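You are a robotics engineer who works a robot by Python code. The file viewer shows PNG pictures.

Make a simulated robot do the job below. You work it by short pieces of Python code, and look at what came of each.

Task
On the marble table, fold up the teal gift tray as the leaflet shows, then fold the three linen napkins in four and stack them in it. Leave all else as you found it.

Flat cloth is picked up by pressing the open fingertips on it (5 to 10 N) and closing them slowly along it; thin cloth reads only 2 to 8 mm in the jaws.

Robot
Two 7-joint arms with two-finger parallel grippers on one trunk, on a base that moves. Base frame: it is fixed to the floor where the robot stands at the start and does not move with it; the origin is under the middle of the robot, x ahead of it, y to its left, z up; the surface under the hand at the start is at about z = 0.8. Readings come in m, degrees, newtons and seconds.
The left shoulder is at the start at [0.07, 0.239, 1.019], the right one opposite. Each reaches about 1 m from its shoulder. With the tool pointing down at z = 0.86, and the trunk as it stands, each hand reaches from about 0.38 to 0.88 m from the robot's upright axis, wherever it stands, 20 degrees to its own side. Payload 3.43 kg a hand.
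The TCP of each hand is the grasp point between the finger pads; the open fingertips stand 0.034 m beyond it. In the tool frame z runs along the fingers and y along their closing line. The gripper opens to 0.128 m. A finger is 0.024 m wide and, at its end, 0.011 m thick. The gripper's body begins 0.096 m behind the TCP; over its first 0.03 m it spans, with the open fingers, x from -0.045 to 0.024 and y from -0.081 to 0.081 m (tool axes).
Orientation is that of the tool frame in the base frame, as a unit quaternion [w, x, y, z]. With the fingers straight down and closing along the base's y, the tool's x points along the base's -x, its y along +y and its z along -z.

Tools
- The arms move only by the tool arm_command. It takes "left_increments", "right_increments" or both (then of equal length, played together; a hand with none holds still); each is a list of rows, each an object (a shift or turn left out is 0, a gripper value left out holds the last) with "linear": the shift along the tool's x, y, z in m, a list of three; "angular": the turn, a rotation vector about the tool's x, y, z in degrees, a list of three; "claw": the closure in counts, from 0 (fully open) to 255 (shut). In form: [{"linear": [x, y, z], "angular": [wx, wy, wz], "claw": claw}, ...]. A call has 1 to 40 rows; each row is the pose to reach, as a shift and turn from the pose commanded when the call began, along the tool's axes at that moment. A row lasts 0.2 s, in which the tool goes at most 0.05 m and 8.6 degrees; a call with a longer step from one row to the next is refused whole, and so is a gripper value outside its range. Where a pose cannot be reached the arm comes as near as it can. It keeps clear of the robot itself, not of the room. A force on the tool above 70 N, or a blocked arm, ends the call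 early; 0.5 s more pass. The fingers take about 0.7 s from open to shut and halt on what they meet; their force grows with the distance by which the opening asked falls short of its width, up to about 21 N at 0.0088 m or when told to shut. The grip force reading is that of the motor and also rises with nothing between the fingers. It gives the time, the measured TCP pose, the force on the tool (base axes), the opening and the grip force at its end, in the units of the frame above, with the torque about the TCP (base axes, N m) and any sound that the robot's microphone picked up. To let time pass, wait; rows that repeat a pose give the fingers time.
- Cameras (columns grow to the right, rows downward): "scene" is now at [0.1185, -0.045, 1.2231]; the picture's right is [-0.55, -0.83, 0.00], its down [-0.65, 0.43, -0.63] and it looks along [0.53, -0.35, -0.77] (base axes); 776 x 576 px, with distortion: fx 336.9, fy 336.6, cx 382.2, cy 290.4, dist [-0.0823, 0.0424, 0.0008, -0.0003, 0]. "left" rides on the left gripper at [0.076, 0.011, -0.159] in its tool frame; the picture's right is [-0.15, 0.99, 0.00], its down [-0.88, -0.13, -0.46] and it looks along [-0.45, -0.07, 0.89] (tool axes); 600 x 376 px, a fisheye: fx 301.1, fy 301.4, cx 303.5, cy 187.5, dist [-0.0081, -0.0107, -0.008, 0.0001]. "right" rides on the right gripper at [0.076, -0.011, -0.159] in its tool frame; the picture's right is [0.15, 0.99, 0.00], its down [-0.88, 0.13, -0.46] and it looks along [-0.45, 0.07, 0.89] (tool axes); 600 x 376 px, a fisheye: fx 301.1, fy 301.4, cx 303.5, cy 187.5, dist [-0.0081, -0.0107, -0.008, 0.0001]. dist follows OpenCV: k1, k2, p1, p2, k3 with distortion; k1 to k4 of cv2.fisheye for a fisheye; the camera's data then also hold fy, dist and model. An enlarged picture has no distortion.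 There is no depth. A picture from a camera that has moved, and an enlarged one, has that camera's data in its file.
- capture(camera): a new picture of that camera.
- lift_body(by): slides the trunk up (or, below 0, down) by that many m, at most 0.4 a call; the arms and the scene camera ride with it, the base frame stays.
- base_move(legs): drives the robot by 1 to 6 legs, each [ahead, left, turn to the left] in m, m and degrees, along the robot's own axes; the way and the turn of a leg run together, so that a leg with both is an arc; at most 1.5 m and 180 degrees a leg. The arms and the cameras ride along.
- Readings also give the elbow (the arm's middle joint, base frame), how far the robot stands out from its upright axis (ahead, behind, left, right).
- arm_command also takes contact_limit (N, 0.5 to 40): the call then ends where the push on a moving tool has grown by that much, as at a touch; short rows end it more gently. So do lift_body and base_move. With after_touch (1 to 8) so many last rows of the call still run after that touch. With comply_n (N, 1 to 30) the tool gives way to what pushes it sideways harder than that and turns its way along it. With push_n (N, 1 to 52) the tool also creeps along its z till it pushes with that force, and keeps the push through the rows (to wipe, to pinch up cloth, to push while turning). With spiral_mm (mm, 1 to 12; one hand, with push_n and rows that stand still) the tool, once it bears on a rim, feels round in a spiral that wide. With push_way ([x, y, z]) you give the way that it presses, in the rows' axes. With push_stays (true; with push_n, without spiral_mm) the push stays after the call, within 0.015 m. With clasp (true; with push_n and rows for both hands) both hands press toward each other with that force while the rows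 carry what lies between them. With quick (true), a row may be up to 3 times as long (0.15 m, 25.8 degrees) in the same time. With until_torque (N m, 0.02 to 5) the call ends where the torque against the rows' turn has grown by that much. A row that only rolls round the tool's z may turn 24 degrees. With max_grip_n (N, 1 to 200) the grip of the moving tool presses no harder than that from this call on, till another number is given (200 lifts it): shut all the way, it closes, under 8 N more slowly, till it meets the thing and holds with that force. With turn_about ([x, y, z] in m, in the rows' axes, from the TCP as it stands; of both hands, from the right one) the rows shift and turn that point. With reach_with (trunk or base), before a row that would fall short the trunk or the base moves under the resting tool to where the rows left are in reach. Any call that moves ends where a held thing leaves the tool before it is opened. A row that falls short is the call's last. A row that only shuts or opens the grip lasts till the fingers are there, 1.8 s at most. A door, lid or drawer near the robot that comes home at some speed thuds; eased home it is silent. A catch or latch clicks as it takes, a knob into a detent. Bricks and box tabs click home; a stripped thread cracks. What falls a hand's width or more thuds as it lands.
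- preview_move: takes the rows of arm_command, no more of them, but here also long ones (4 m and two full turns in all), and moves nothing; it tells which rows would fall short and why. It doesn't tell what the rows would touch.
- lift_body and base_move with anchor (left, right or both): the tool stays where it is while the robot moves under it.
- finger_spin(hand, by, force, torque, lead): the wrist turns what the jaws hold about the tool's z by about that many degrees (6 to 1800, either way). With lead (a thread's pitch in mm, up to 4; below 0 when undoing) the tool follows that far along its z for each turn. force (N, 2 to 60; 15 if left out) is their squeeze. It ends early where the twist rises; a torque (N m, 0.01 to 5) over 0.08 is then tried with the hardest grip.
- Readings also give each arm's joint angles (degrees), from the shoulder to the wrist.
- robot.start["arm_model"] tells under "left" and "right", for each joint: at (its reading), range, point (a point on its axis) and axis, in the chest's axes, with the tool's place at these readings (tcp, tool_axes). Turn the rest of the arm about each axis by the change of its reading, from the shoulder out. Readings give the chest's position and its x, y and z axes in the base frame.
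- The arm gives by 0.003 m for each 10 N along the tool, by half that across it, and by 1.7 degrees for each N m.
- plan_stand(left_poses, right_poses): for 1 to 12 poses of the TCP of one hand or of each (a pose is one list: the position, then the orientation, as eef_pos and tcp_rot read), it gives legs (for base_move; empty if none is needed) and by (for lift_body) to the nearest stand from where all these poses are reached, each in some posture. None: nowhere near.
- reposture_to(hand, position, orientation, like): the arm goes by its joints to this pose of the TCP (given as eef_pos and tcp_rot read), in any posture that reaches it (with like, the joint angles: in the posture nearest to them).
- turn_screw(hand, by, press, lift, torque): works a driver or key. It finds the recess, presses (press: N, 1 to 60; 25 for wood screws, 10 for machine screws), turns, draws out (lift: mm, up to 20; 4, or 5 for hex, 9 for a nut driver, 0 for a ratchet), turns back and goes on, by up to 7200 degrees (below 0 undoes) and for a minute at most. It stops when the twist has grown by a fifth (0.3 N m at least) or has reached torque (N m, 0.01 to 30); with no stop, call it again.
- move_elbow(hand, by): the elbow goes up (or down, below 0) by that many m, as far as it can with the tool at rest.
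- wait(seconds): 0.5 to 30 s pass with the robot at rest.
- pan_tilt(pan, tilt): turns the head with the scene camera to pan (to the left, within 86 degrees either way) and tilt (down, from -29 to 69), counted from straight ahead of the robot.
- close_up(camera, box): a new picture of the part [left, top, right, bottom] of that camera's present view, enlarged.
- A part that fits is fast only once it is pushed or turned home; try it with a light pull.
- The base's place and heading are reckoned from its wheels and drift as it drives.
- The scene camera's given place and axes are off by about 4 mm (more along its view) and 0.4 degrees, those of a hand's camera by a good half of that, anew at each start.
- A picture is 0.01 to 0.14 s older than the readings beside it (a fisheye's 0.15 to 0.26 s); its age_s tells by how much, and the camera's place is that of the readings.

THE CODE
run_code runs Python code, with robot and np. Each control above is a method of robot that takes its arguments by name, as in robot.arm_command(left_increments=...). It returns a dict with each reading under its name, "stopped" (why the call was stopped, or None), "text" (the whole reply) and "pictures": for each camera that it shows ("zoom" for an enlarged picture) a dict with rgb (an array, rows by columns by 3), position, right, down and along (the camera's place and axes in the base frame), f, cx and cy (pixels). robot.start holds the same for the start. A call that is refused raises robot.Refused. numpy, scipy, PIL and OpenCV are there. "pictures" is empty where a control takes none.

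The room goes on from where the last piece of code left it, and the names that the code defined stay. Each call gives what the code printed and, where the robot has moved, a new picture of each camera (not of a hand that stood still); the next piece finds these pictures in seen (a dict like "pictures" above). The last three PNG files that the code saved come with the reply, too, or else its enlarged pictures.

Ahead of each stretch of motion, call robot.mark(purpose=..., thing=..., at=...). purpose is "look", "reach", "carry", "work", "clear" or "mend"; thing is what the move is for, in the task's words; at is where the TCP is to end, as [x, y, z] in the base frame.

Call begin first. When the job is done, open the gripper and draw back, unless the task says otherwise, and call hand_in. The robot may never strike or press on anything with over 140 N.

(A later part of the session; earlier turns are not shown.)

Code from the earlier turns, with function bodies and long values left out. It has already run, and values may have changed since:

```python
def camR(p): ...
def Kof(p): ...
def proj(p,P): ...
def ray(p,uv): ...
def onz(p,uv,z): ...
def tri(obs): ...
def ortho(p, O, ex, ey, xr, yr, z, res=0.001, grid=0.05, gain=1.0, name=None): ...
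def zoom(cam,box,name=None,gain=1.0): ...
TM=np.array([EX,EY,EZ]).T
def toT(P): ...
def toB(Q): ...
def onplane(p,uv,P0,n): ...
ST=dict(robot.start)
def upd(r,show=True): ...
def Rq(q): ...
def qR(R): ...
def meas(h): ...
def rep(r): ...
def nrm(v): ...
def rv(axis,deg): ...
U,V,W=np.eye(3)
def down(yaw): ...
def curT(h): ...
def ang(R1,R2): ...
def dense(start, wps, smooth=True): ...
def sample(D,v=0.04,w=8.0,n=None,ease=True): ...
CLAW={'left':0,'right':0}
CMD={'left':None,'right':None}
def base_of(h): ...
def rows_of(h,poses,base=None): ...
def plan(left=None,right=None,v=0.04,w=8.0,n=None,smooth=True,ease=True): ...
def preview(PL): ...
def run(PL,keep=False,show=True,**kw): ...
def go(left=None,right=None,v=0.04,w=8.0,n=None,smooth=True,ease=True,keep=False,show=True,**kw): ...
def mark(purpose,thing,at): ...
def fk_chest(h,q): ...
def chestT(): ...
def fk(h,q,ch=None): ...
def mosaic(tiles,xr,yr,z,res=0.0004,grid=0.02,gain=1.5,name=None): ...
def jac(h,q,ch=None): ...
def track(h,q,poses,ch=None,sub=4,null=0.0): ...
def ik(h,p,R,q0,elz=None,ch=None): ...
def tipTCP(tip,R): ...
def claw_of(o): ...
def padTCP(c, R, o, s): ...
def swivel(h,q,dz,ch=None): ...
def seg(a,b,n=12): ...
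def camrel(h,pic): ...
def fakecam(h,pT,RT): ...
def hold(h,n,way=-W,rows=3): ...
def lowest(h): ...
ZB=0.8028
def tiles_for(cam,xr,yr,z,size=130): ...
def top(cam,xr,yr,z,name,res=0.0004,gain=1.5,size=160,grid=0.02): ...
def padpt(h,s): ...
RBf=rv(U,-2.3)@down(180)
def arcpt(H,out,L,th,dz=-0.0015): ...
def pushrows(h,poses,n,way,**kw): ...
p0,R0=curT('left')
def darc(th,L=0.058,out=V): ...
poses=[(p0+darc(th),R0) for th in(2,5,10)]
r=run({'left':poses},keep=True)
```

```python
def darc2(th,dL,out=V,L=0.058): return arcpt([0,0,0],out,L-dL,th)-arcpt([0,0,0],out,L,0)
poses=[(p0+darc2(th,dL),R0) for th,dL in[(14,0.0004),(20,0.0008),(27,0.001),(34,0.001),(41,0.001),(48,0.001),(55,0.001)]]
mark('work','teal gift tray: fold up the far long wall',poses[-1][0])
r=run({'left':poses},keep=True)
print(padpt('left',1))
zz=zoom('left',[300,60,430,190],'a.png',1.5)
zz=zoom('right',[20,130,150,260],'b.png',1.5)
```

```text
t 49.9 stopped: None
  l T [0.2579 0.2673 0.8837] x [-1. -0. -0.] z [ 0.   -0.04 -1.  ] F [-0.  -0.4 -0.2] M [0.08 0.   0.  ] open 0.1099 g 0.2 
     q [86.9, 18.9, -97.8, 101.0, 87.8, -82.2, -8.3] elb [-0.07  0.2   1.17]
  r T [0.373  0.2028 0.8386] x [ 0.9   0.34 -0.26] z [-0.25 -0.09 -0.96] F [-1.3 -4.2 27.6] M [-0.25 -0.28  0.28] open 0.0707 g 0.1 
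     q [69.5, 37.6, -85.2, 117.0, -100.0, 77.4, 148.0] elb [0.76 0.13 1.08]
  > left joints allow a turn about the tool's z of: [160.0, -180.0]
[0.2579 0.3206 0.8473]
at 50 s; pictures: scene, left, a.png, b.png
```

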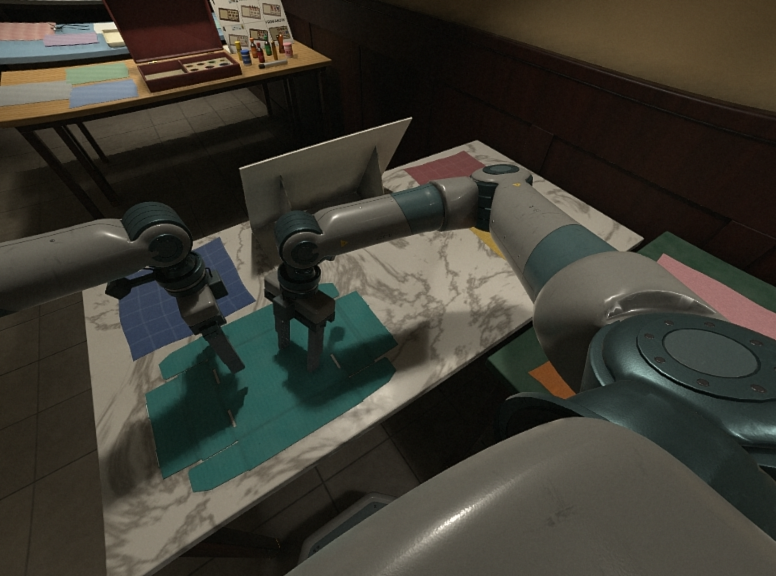

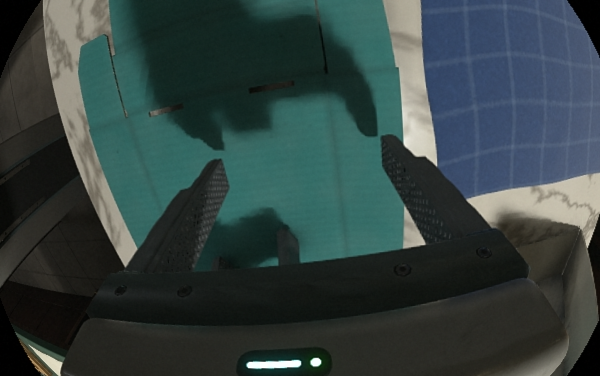

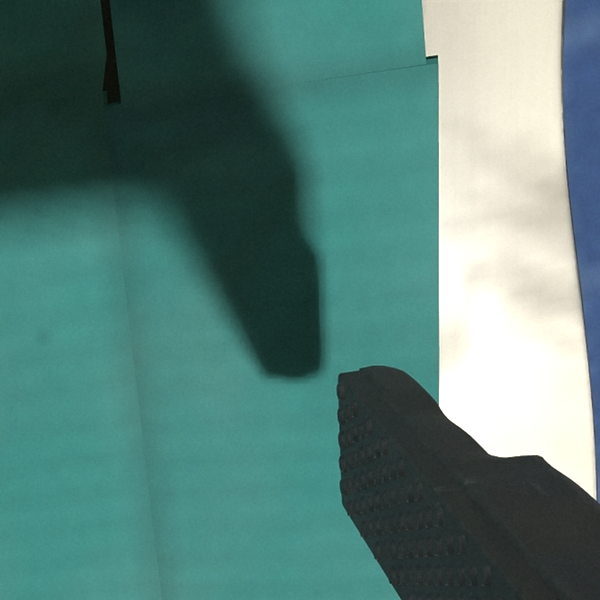

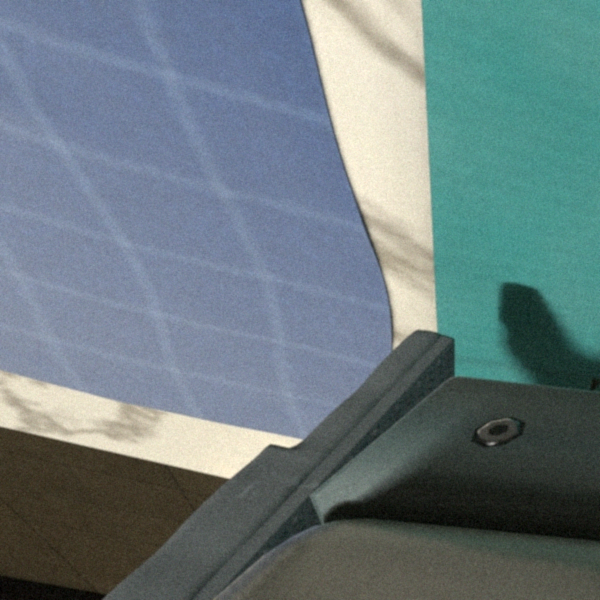

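```python
TS2=top('scene',(0.05,0.58),(0.03,0.40),0.797,'a.png',size=140)
TRb=top('right',(0.2,0.58),(0.03,0.40),ZB,'b.png',gain=1.6)
TLb=top('left',(0.07,0.45),(0.03,0.40),ZB,'c.png')
```

```text
at 50 s; pictures: a.png, b.png, c.png
```

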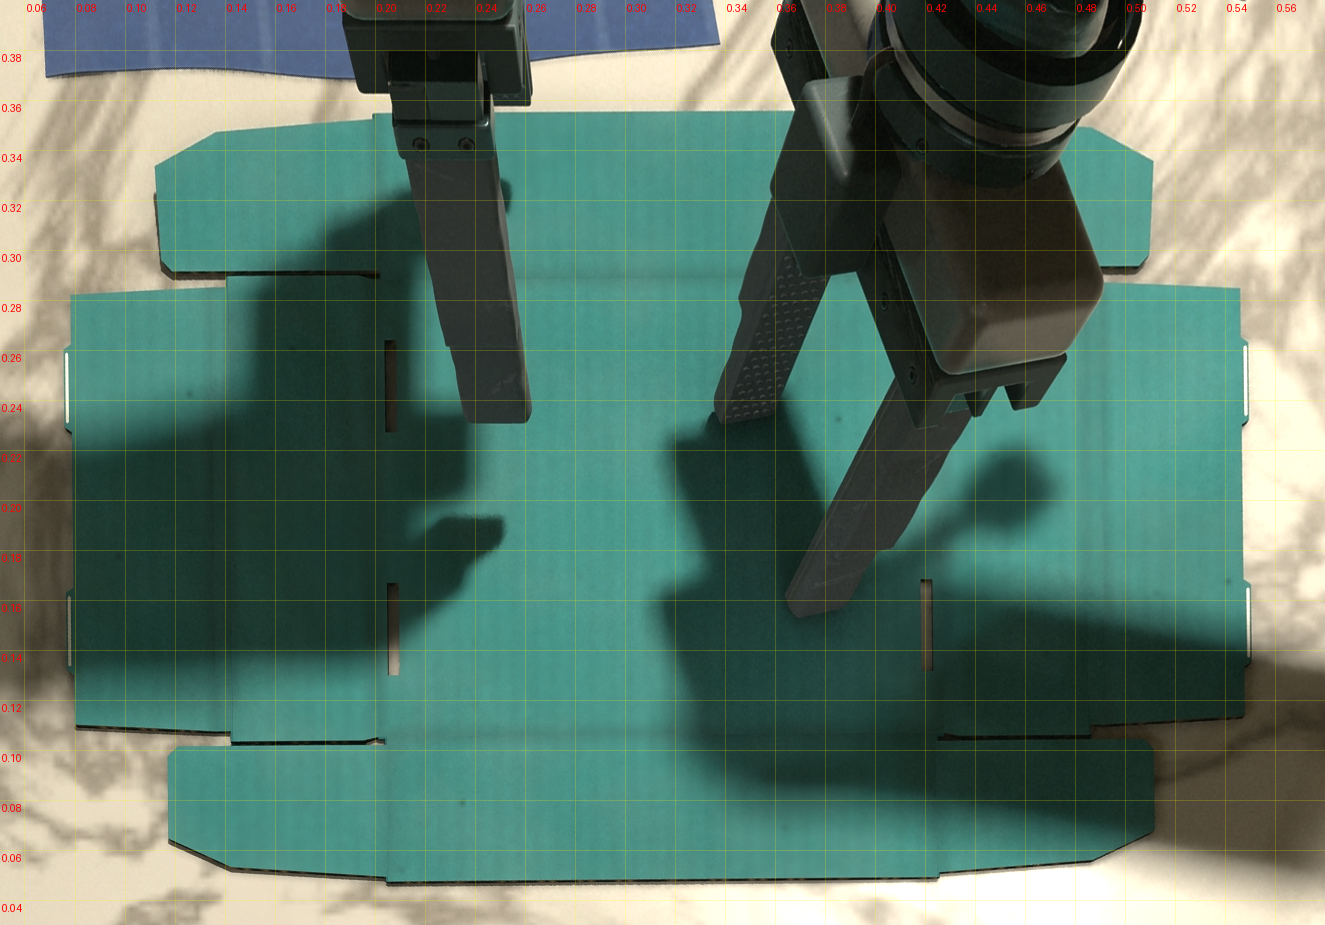

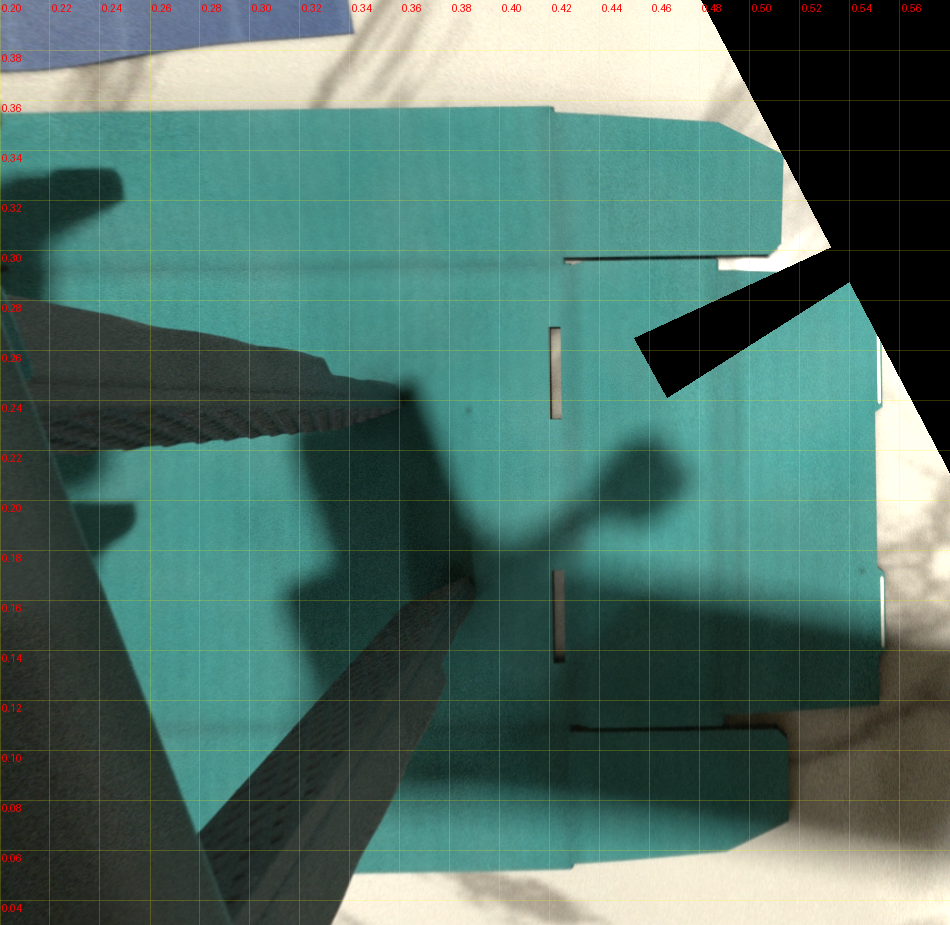

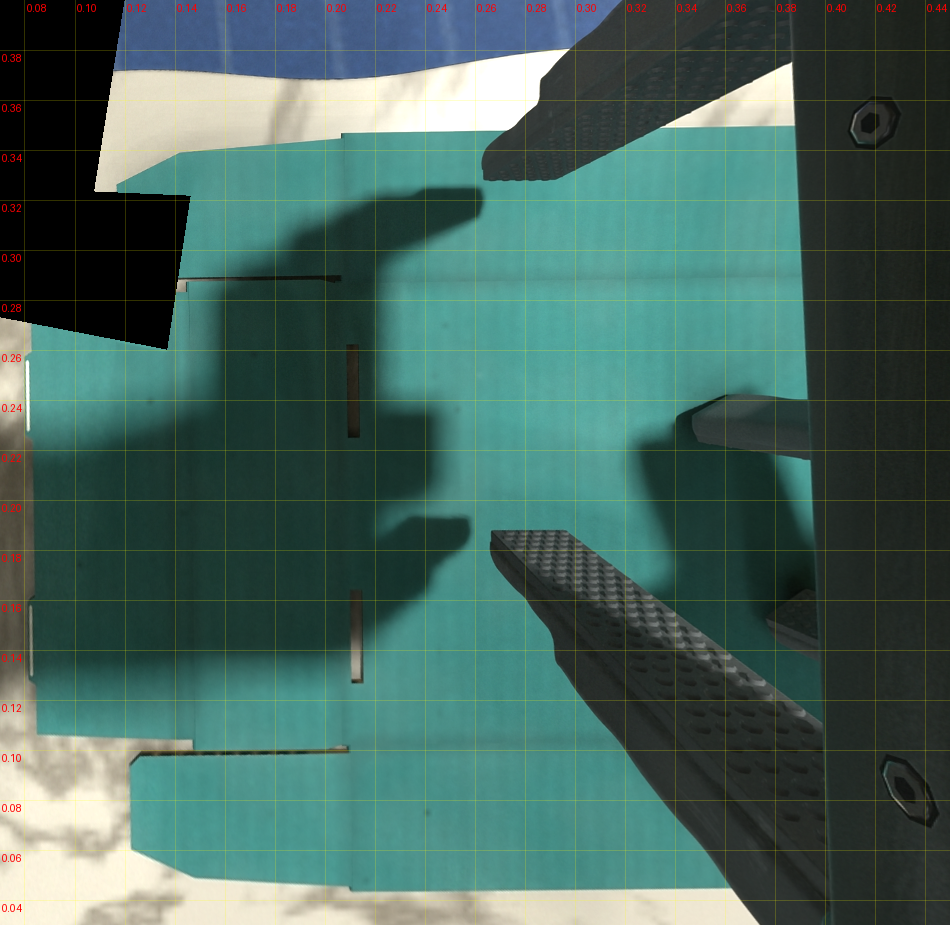

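```python
TH=0.0028
def pushpt(H,out,th,al,s,L=0.058,inter=0.0):
    # bottom edge of the pad, for a flap at angle th, finger leaning outward by al, flap's corner s up the pad
    t,a=np.radians(th),np.radians(al);out=np.array(out,float)
    er=out*np.cos(t)+W*np.sin(t);en=out*np.sin(t)-W*np.cos(t)
    K=np.array(H)+L*er+TH*en
    if th+al<90:
        f=out*np.sin(a)+W*np.cos(a);return K-s*f-inter*(out*np.cos(a)-W*np.sin(a))
    return K-s*er-inter*en
Hf=np.array([0.256,0.2905,ZB]);AL=20
RB=rv(U,-AL)@down(180)
c_in=pushpt(Hf,V,11.5,AL,0.0078);print(c_in)
appr=[(padTCP(c_in+[0,0.006,0.03],RB,0.11,1),rv(U,-14)@down(180)),(padTCP(c_in+[0,0.009,0.010],RB,0.11,1),RB),(padTCP(c_in+[0,0.006,0.0],RB,0.11,1),RB)]
CMD['left']=None
PL=plan(left=appr,v=0.02)
r=preview(PL)
print(track('left',ST['left_joint angles'],PL['left'])[-1])
if 'every row' in r['text']:
    mark('mend','teal gift tray: get under the far long wall',appr[-1][0])
    r=run(PL)
    print(padpt('left',1),lowest('left'))
    zz=zoom('right',[20,130,150,260],'b.png',1.5)
```

```text
[0.256  0.3452 0.8043]
5 rows: every row is in reach
(array([ 81.9747,  11.9172, -96.0816,  72.7741, 102.1294, -90.4479, -30.4303]), np.float64(5.545416226347182e-13), array([-0.018 ,  0.2025,  1.1356]))
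t 51.3 stopped: None
  l T [0.2561 0.3115 0.855 ] x [-1.  0.  0.] z [-0.   -0.34 -0.94] F [-0.6 -1.1  0.8] M [ 0.24 -0.09  0.04] open 0.1099 g 0.1 
     q [82.6, 12.3, -96.7, 73.7, 102.8, -89.9, -30.2] elb [-0.02  0.2   1.14]
  r T [0.373  0.2028 0.8385] x [ 0.9   0.34 -0.26] z [-0.25 -0.09 -0.96] F [-1.1 -3.3 27.7] M [-0.32 -0.27  0.28] open 0.0707 g 0.1 
     q [69.6, 37.6, -85.2, 117.1, -100.1, 77.4, 148.1] elb [0.76 0.13 1.08]
  > left joints allow a turn about the tool's z of: [140.0, -220.0]
[0.2562 0.3514 0.8042] [np.float64(0.8419204556029759), np.float64(0.8011189455988232)]
at 51 s; pictures: scene, left, b.png
```

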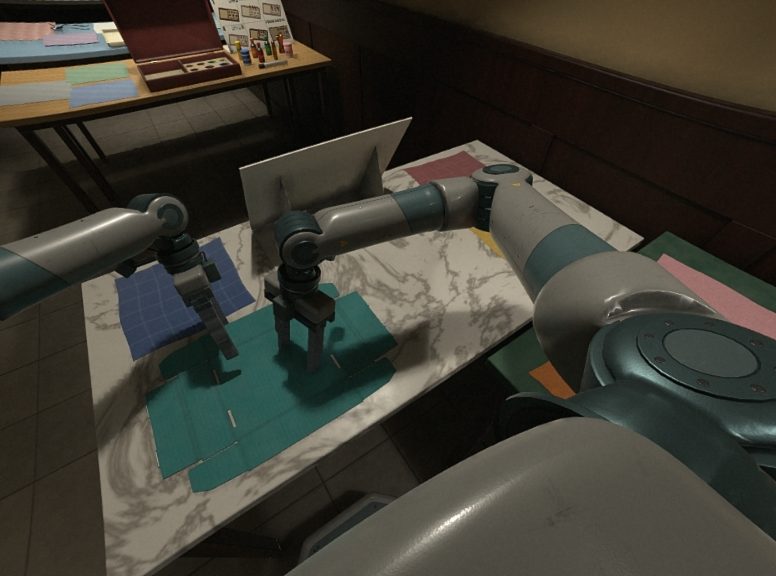

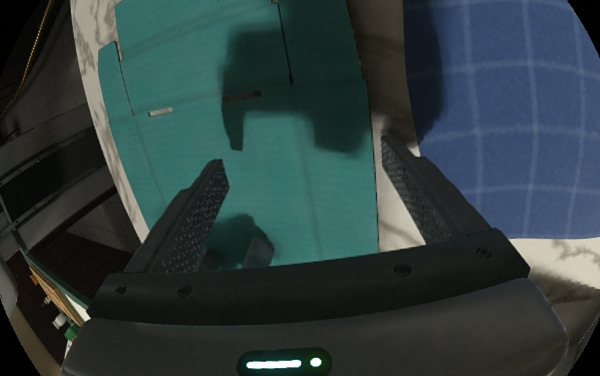

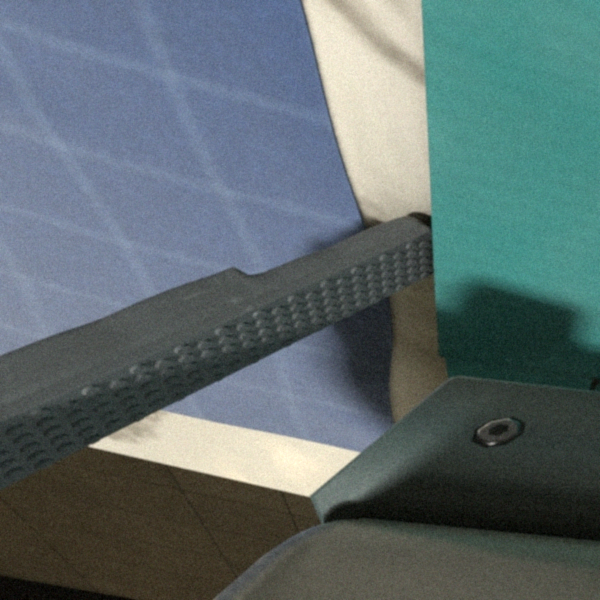

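```python
def wallposes(H,out,R,o,s_f,al,spec): return [(padTCP(pushpt(H,out,th,al,s,inter=i),R,o,s_f),R) for th,s,i in spec]
poses=wallposes(Hf,V,RB,0.11,1,AL,[(11.5,.0078,0.0),(12.5,.0078,.002),(17,.0078,.0025),(24,.008,.0025),(32,.009,.0025),(40,.010,.002),(46,.011,.002)])
mark('work','teal gift tray: fold up the far long wall',poses[-1][0])
r=run({'left':poses},keep=True);print(padpt('left',1))
F=np.array(r['left_contact_force'])@TM
if np.linalg.norm(F)>2.5:
    poses=wallposes(Hf,V,RB,0.11,1,AL,[(53,.012,.002),(62,.013,.002),(72,.014,.0015),(82,.014,.0015),(92,.014,.0015),(102,.014,.0015),(110,.014,.0015),(116,.014,.0015)])
    mark('work','teal gift tray: fold up the far long wall',poses[-1][0])
    r=run({'left':poses},keep=True);print(padpt('left',1))
```

```text
t 53.2 stopped: None
  l T [0.2566 0.2896 0.8842] x [-1. -0. -0.] z [ 0.   -0.33 -0.94] F [0.9 6.9 0.6] M [ 0.42 -0.08 -0.02] open 0.1116 g 3.1 
     q [84.5, 14.8, -95.3, 81.7, 103.3, -90.3, -24.4] elb [-0.04  0.2   1.16]
  r T [0.373  0.2029 0.8385] x [ 0.9   0.34 -0.26] z [-0.25 -0.09 -0.96] F [-1.  -4.7 28.3] M [-0.27 -0.25  0.25] open 0.0707 g 0.1 
     q [69.6, 37.7, -85.1, 117.2, -100.1, 77.4, 148.2] elb [0.76 0.13 1.08]
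  > left joints allow a turn about the tool's z of: [140.0, -220.0]
[0.2565 0.331  0.8337]
t 55.2 stopped: None
  l T [0.2564 0.2345 0.8966] x [-1. -0. -0.] z [ 0.   -0.33 -0.94] F [0.6 3.  4.6] M [ 0.44  0.01 -0.02] open 0.1103 g 0.5 
     q [85.4, 18.0, -95.5, 94.2, 103.7, -88.2, -15.4] elb [-0.06  0.2   1.16]
  r T [0.373  0.2028 0.8385] x [ 0.9   0.34 -0.26] z [-0.25 -0.09 -0.96] F [-1.4 -3.5 27.6] M [-0.34 -0.29  0.29] open 0.0707 g 0.0 
     q [69.5, 37.6, -85.2, 117.1, -100.1, 77.4, 148.1] elb [0.76 0.13 1.08]
  > left joints allow a turn about the tool's z of: [150.0, -210.0]
[0.2563 0.2753 0.8463]
at 55 s; pictures: scene, left
```

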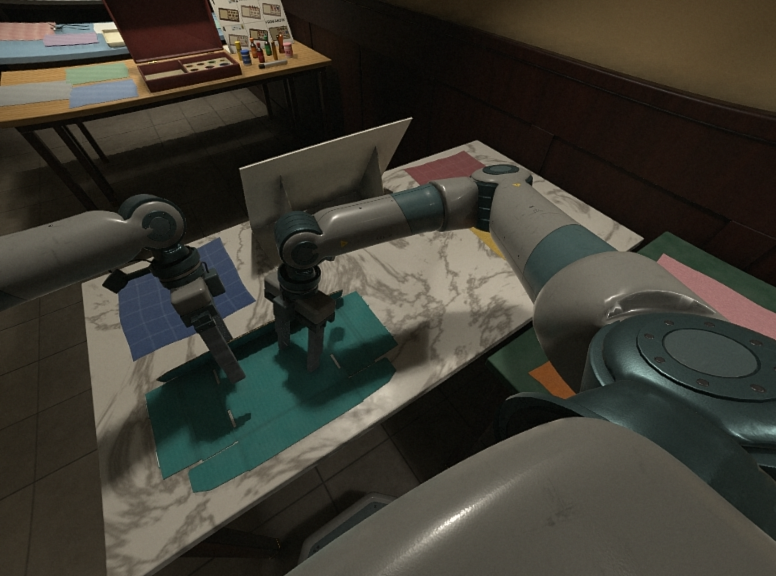

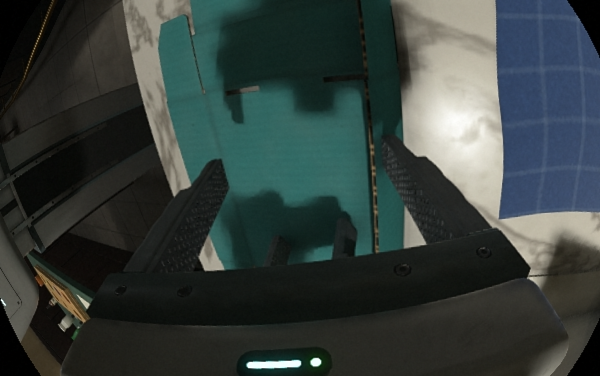

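```python
poses=wallposes(Hf,V,RB,0.11,1,AL,[(104,.014,0),(90,.012,0),(76,.008,0)])
mark('clear','teal gift tray: far long wall',poses[-1][0])
r=run({'left':poses},keep=True);print(padpt('left',1))
TLb=top('left',(0.07,0.45),(0.2,0.40),ZB+0.058,'a.png')
```

```text
t 56.4 stopped: None
  l T [0.2561 0.2649 0.9015] x [-1.  0.  0.] z [-0.   -0.34 -0.94] F [-0.5 -0.9 -0.8] M [ 0.35 -0.01  0.03] open 0.1103 g 0.5 
     q [85.6, 16.3, -94.7, 87.1, 104.7, -90.7, -20.5] elb [-0.05  0.2   1.16]
  r T [0.373  0.2029 0.8385] x [ 0.9   0.34 -0.26] z [-0.25 -0.09 -0.96] F [-1.3 -3.7 27.7] M [-0.29 -0.35  0.28] open 0.0707 g 0.1 
     q [69.5, 37.6, -85.2, 117.1, -100.1, 77.4, 148.1] elb [0.76 0.13 1.08]
  > left joints allow a turn about the tool's z of: [150.0, -220.0]
[0.2561 0.3051 0.8506]
at 56 s; pictures: scene, left, a.png
```

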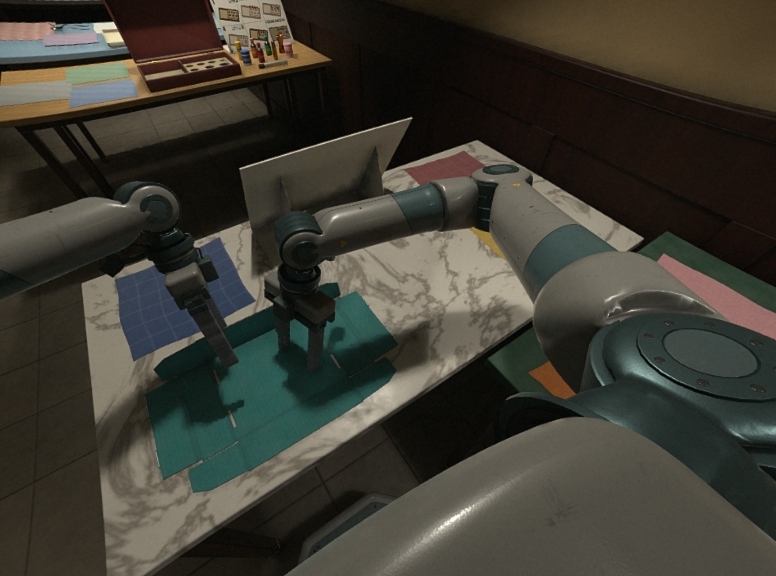

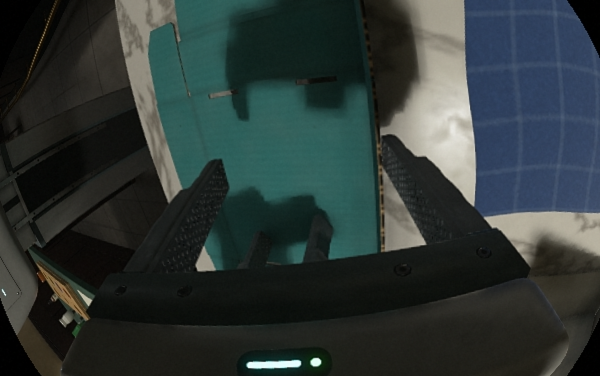

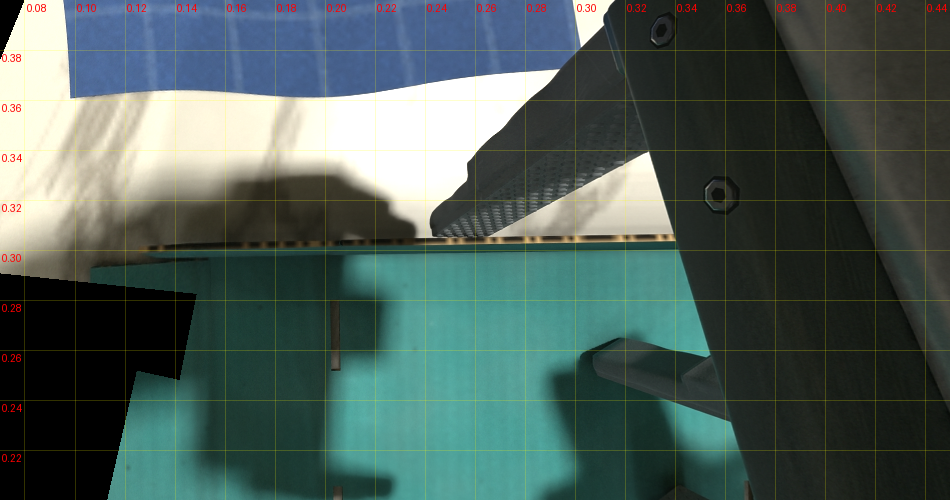

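```python
p,R=curT('right')
mark('work','teal gift tray: hold the base down',p)
r=pushrows('right',[(p,R,claw_of(0.05)),(p,R,claw_of(0.03)),(p,R,claw_of(0.03))],14,-W,push_stays=True)
poses=wallposes(Hf,V,RB,0.11,1,AL,[(88,.011,0.001),(102,.013,.0015),(116,.014,.0015),(128,.014,.0015),(136,.014,.0015),(140,.014,.0015)])
mark('work','teal gift tray: fold up the far long wall',poses[-1][0])
r=run({'left':poses},keep=True);print(padpt('left',1))
Tq=tiles_for('left',(0.15,0.35),(0.22,0.32),ZB+0.04);mosaic(Tq,(0.1,0.4),(0.2,0.36),ZB+0.038,name='b.png')
poses=wallposes(Hf,V,RB,0.11,1,AL,[(128,.014,0),(110,.012,0),(92,.010,0),(80,.006,0)])
mark('clear','teal gift tray: far long wall',poses[-1][0])
r=run({'left':poses},keep=True);print(padpt('left',1))
TLb=top('left',(0.07,0.45),(0.2,0.40),ZB+0.058,'a.png')
```

```text
t 57.8 stopped: None
  l T [0.2565 0.2655 0.9014] x [-1.  0.  0.] z [-0.   -0.34 -0.94] F [-0.6  0.1  0. ] M [ 0.28 -0.01  0.02] open 0.1103 g 0.3 
     q [85.6, 16.3, -94.7, 87.3, 104.7, -90.7, -20.3] elb [-0.05  0.2   1.16]
  r T [0.3738 0.2035 0.8387] x [ 0.91  0.33 -0.26] z [-0.24 -0.09 -0.97] F [ 0.8 -2.5 13.6] M [-0.11 -0.19 -0.01] open 0.0322 g 4.6 
     q [69.6, 37.6, -85.2, 117.4, -100.5, 77.6, 148.7] elb [0.76 0.13 1.08]
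  > right joints allow a turn about the tool's z of: [20.0, -320.0]
t 59.6 stopped: None
  l T [0.257  0.2184 0.8851] x [-1.  0. -0.] z [ 0.   -0.33 -0.94] F [-0.8  1.3  6.1] M [ 0.43 -0.07  0.05] open 0.1099 g 0.1 
     q [84.3, 18.4, -96.0, 97.1, 102.6, -87.0, -13.2] elb [-0.06  0.2   1.16]
  r T [0.3737 0.2036 0.8387] x [ 0.91  0.33 -0.26] z [-0.24 -0.09 -0.97] F [ 0.7 -1.9 13.9] M [-0.13 -0.22  0.03] open 0.0322 g 4.9 
     q [69.5, 37.6, -85.2, 117.2, -100.5, 77.6, 148.6] elb [0.76 0.13 1.08]
  > left joints allow a turn about the tool's z of: [160.0, -210.0]
[0.2571 0.2589 0.8347]
t 61.0 stopped: None
  l T [0.2565 0.2622 0.9037] x [-1.  0. -0.] z [ 0.   -0.35 -0.94] F [-0.5 -0.2  0.5] M [ 0.18 -0.06  0.01] open 0.1103 g 0.2 
     q [85.5, 16.5, -94.4, 87.9, 104.7, -90.9, -19.8] elb [-0.05  0.2   1.16]
  r T [0.3737 0.2036 0.8387] x [ 0.91  0.33 -0.26] z [-0.24 -0.09 -0.97] F [ 0.6 -2.3 13.5] M [-0.1  -0.24  0.03] open 0.0322 g 3.5 
     q [69.5, 37.6, -85.2, 117.3, -100.5, 77.6, 148.7] elb [0.76 0.13 1.08]
  > left joints allow a turn about the tool's z of: [150.0, -220.0]
[0.2565 0.3022 0.8527]
at 61 s; pictures: scene, right, b.png, a.png
```

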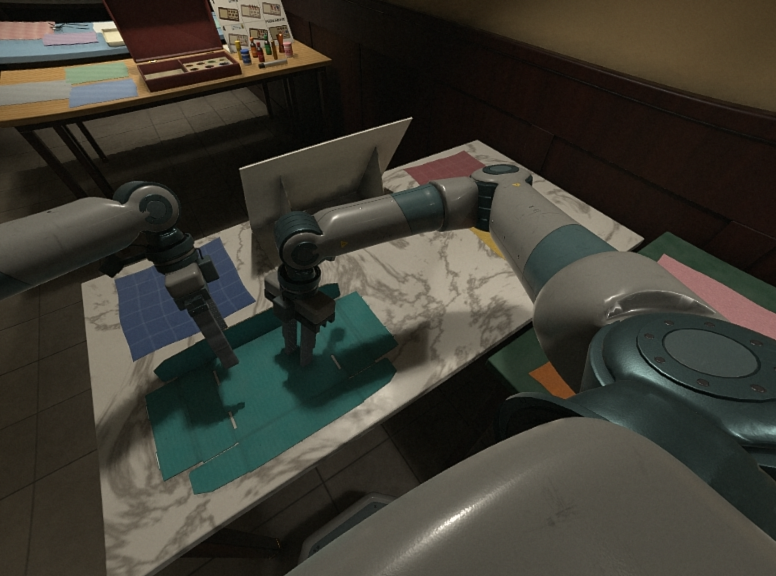

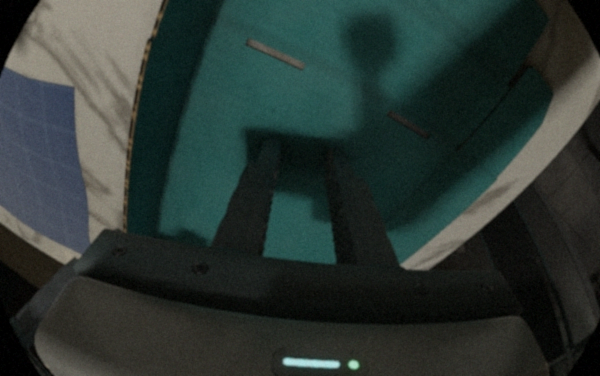

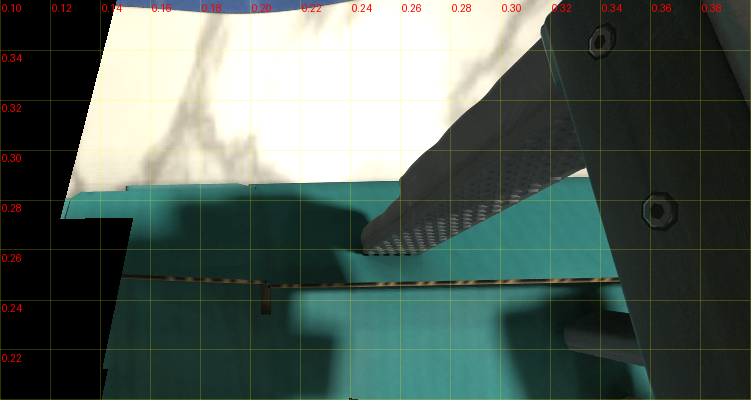

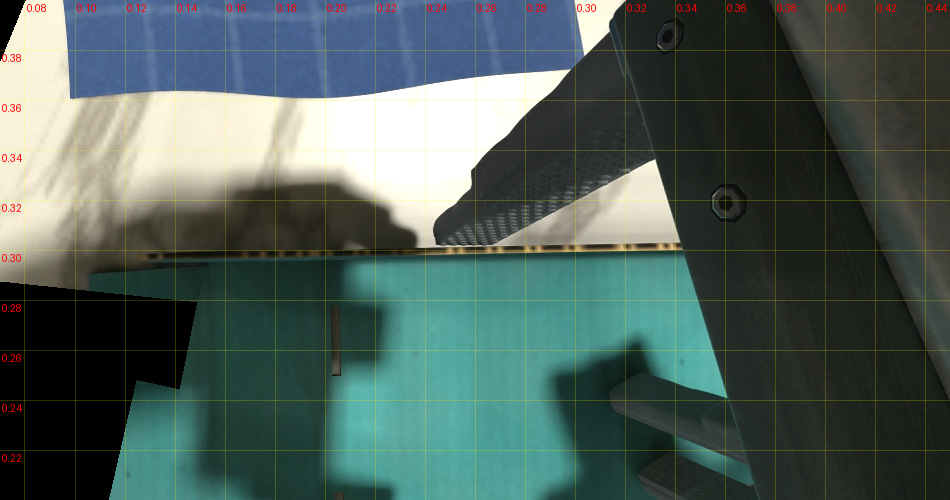

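```python
poses=wallposes(Hf,V,RB,0.11,1,AL,[(70,.007,0),(58,.007,0),(50,.007,0)])
mark('clear','teal gift tray: far long wall',poses[-1][0])
r=run({'left':poses},keep=True);print(padpt('left',1))
TLb=top('left',(0.07,0.45),(0.2,0.40),ZB+0.054,'a.png')
```

```text
t 62.4 stopped: None
  l T [0.256  0.2877 0.8895] x [-1.  0.  0.] z [-0.   -0.34 -0.94] F [-0.1 -1.8  0.7] M [ 0.37 -0.01 -0.01] open 0.1099 g 0.0 
     q [85.3, 14.8, -95.8, 81.7, 104.6, -90.6, -24.6] elb [-0.04  0.2   1.16]
  r T [0.3737 0.2036 0.8387] x [ 0.91  0.33 -0.26] z [-0.24 -0.09 -0.97] F [ 0.3 -2.  14. ] M [-0.09 -0.21  0.  ] open 0.0322 g 4.5 
     q [69.6, 37.6, -85.1, 117.4, -100.4, 77.7, 148.7] elb [0.76 0.13 1.08]
  > left joints allow a turn about the tool's z of: [140.0, -220.0]
[0.2559 0.3277 0.8388]
at 62 s; pictures: scene, left, a.png
```

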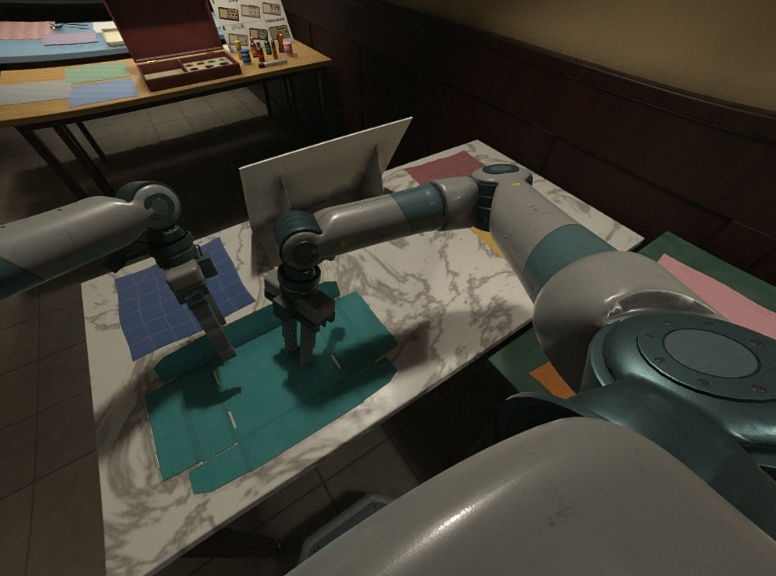

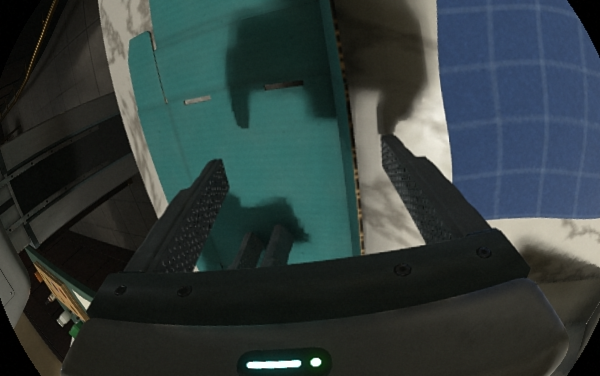

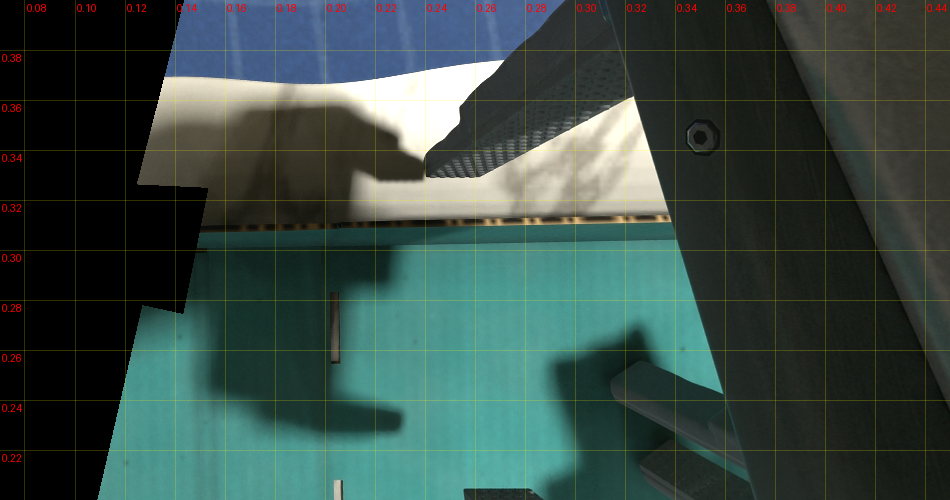

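```python
p,R=curT('right')
mark('work','teal gift tray: hold the base down',p)
r=pushrows('right',[(p,R,claw_of(0.015)),(p,R,claw_of(0.004)),(p,R,claw_of(0.004))],14,-W,push_stays=True)
Hf=np.array([0.256,0.2895,ZB])
poses=wallposes(Hf,V,RB,0.11,1,AL,[(66,.010,0),(84,.012,0.001),(104,.013,.0015),(124,.014,.0015),(140,.014,.0015),(152,.014,.0015),(160,.014,.0015)])
mark('work','teal gift tray: crease the far long wall',poses[-1][0])
r=run({'left':poses},keep=True);print(padpt('left',1))
F=np.array(r['left_contact_force'])@TM
if np.linalg.norm(F)<10:
    c=pushpt(Hf,V,160,AL,0.014,inter=0.0015)
    poses=[(padTCP(c+d,RB,0.11,1),RB) for d in([0,-0.001,-0.004],[0,-0.0015,-0.007],[0,-0.0015,-0.009],[0,-0.0015,-0.009],[0,-0.0015,-0.009])]
    r=run({'left':poses},keep=True);print(padpt('left',1))
zz=zoom('right',[100,0,300,250],'b.png',2)
```

```text
t 63.6 stopped: None
  l T [0.2567 0.2879 0.8892] x [-1.  0.  0.] z [-0.   -0.34 -0.94] F [-0.1 -1.8  1. ] M [ 0.37 -0.03  0.  ] open 0.1099 g 0.1 
     q [85.3, 14.7, -95.9, 81.6, 104.7, -90.5, -24.6] elb [-0.04  0.2   1.16]
  r T [0.3741 0.2037 0.8387] x [ 0.91  0.33 -0.26] z [-0.24 -0.09 -0.97] F [ 1.1 -2.6 13.2] M [-0.01 -0.15 -0.01] open 0.0066 g 4.5 
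     q [69.6, 37.6, -85.1, 117.4, -100.5, 77.7, 149.1] elb [0.76 0.13 1.08]
  > right joints allow a turn about the tool's z of: [20.0, -320.0]
t 65.5 stopped: None
  l T [0.2569 0.2124 0.8783] x [-1. -0. -0.] z [ 0.01 -0.31 -0.95] F [-1.   4.3 20.4] M [1.38 0.07 0.09] open 0.1099 g 0.0 
     q [83.8, 19.0, -96.2, 99.3, 100.4, -85.9, -11.2] elb [-0.07  0.19  1.15]
  r T [0.3741 0.2036 0.8386] x [ 0.91  0.33 -0.26] z [-0.24 -0.08 -0.97] F [ 1.7 -0.4 14.9] M [-0.04 -0.2   0.02] open 0.0066 g 4.2 
     q [69.5, 37.6, -85.1, 117.3, -100.7, 77.7, 149.1] elb [0.76 0.13 1.08]
  > left joints allow a turn about the tool's z of: [160.0, -210.0]
[0.257  0.2543 0.8291]
at 66 s; pictures: scene, right, left, b.png
```

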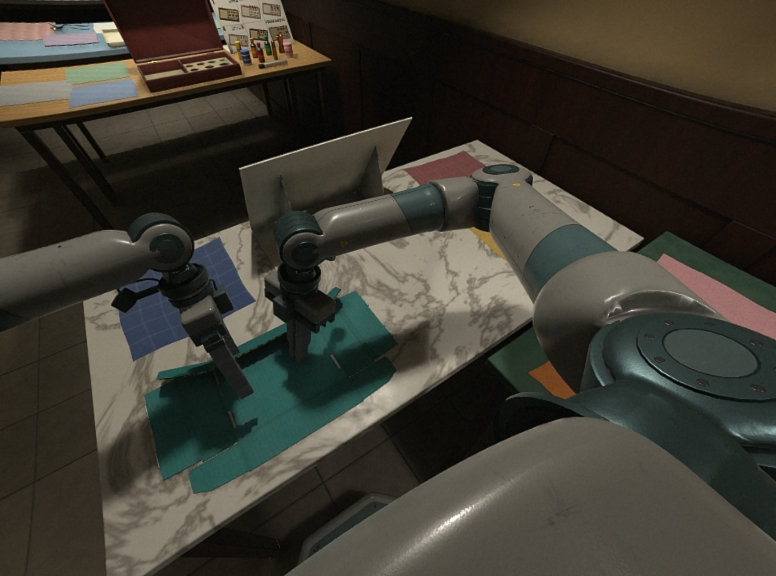

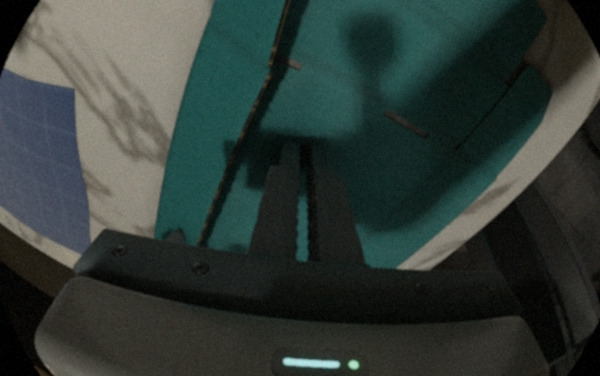

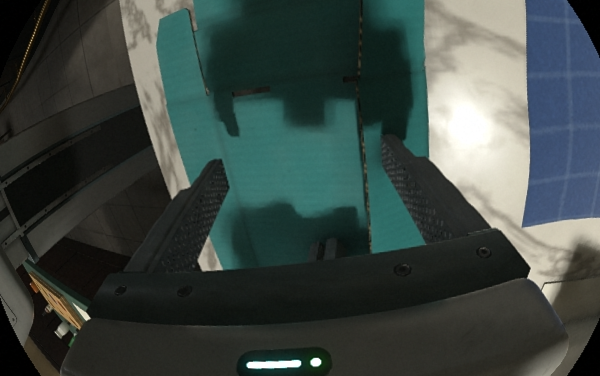

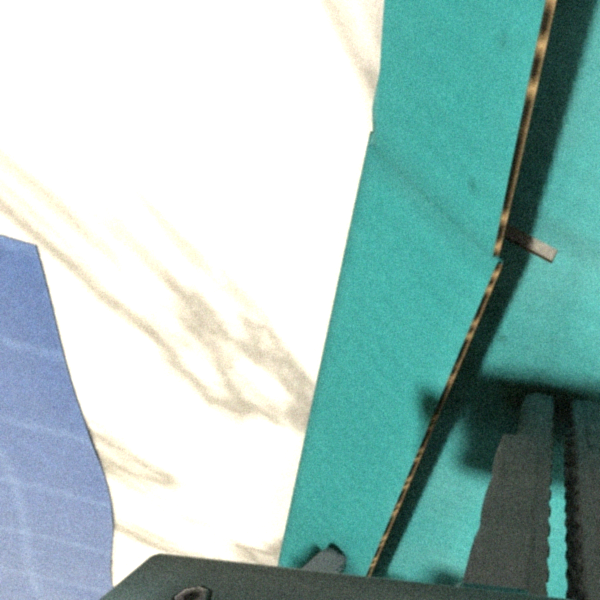

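```python
poses=wallposes(Hf,V,RB,0.11,1,AL,[(142,.014,0),(126,.013,0),(106,.012,0),(86,.009,0),(70,.006,0),(60,.002,0)])
mark('clear','teal gift tray: far long wall',poses[-1][0])
r=run({'left':poses},keep=True);print(padpt('left',1))
TLb=top('left',(0.07,0.45),(0.2,0.40),ZB+0.055,'a.png')
TRb=top('right',(0.2,0.58),(0.03,0.40),ZB,'b.png',gain=1.6)
```

```text
t 67.3 stopped: None
  l T [0.2567 0.2798 0.9006] x [-1.  0. -0.] z [-0.   -0.35 -0.94] F [-0.2 -0.8  1. ] M [ 0.2  -0.04  0.  ] open 0.1099 g 0.0 
     q [85.7, 15.4, -94.6, 83.9, 104.9, -91.5, -22.8] elb [-0.04  0.2   1.16]
  r T [0.3741 0.2036 0.8387] x [ 0.91  0.33 -0.26] z [-0.24 -0.08 -0.97] F [ 1.6 -0.4 12.9] M [-0.03 -0.16  0.01] open 0.0066 g 4.1 
     q [69.7, 37.7, -85.0, 117.6, -100.6, 77.8, 149.3] elb [0.76 0.13 1.08]
  > left joints allow a turn about the tool's z of: [150.0, -220.0]
[0.2569 0.3196 0.8497]
at 67 s; pictures: scene, left, a.png, b.png
```

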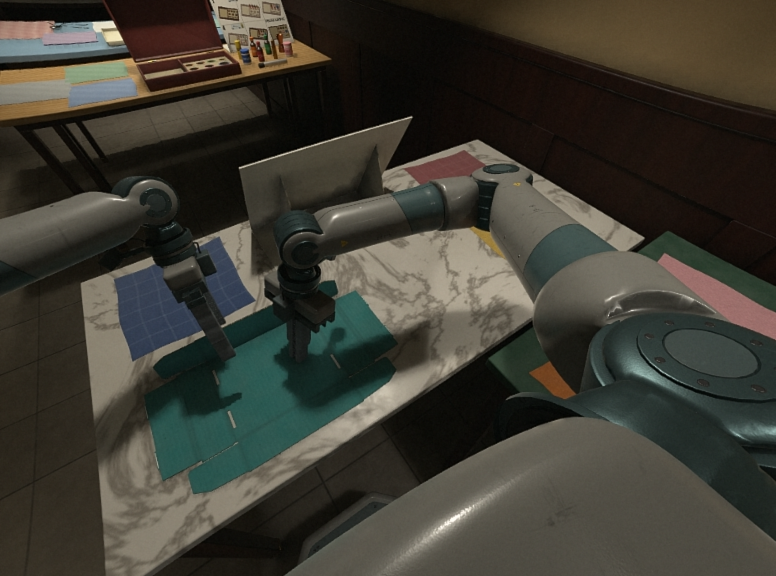

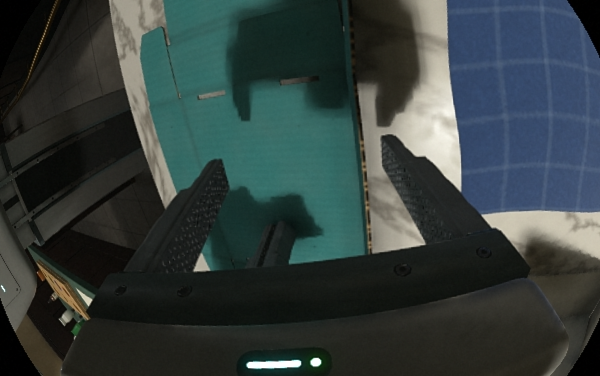

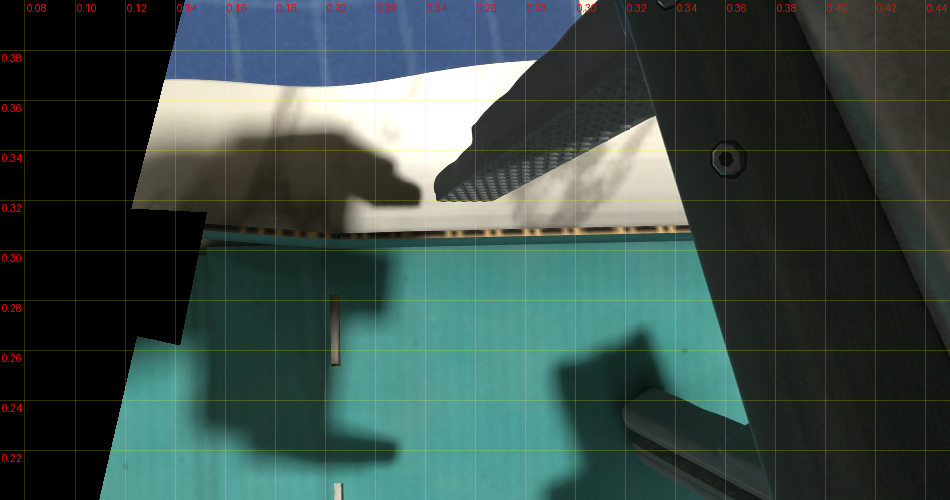

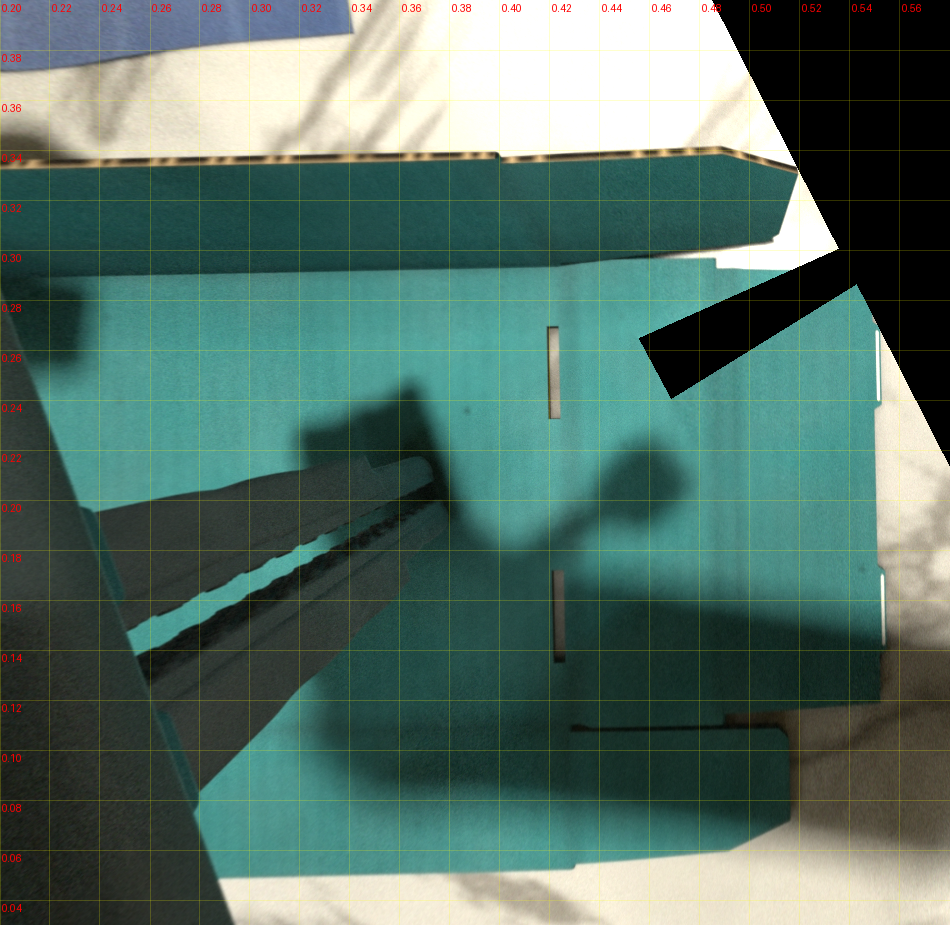

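```python
YB=1.0
RN=rv(W,YB)@rv(U,2.3)@down(180)
vdir=rv(W,YB)@V
p,R=curT('left');CMD['left']=None
tgt=padTCP([0.26,0.0405,0.8045],RN,0.11,-1)
PL=plan(left=[(p+[0,-0.004,0.022],rv(U,-17)@down(180)),([0.258,0.19,0.915],rv(U,-6)@down(180.5)),(tgt+[0,0.008,0.035],RN),(tgt,RN)],v=0.035)
r=preview(PL)
print(track('left',ST['left_joint angles'],PL['left'])[-1])
if 'every row' in r['text']:
    mark('reach','teal gift tray: free edge of the near long wall',tgt)
    r=run(PL,show=False);print(padpt('left',-1))
    r=hold('right',28,rows=2)
    zz=zoom('left',[170,100,270,200],'a.png',1.5)
```

```text
9 rows: every row is in reach
(array([  82.6406,   16.8152, -105.2643,  130.5309,   71.1254,  -82.6914,   26.4333]), np.float64(4.281127960931224e-13), array([-0.0543,  0.1972,  1.1345]))
[0.2604 0.0411 0.8029]
t 70.2 stopped: None
  l T [0.2595 0.0938 0.8397] x [-1.   -0.02 -0.  ] z [ 0.    0.05 -1.  ] F [-0.1 -0.3 -0.6] M [ 0.05 -0.02  0.01] open 0.1099 g 0.0 
     q [82.4, 16.8, -105.8, 130.9, 70.0, -82.7, 27.2] elb [-0.05  0.2   1.14]
  r T [0.3741 0.2036 0.8385] x [ 0.91  0.33 -0.26] z [-0.24 -0.08 -0.97] F [ 3.  -2.5 26.3] M [-0.08 -0.26 -0.02] open 0.0066 g 3.8 
     q [69.3, 37.6, -85.2, 117.1, -100.9, 77.5, 148.9] elb [0.76 0.13 1.08]
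  > right joints allow a turn about the tool's z of: [20.0, -320.0]
at 70 s; pictures: scene, left, a.png
```

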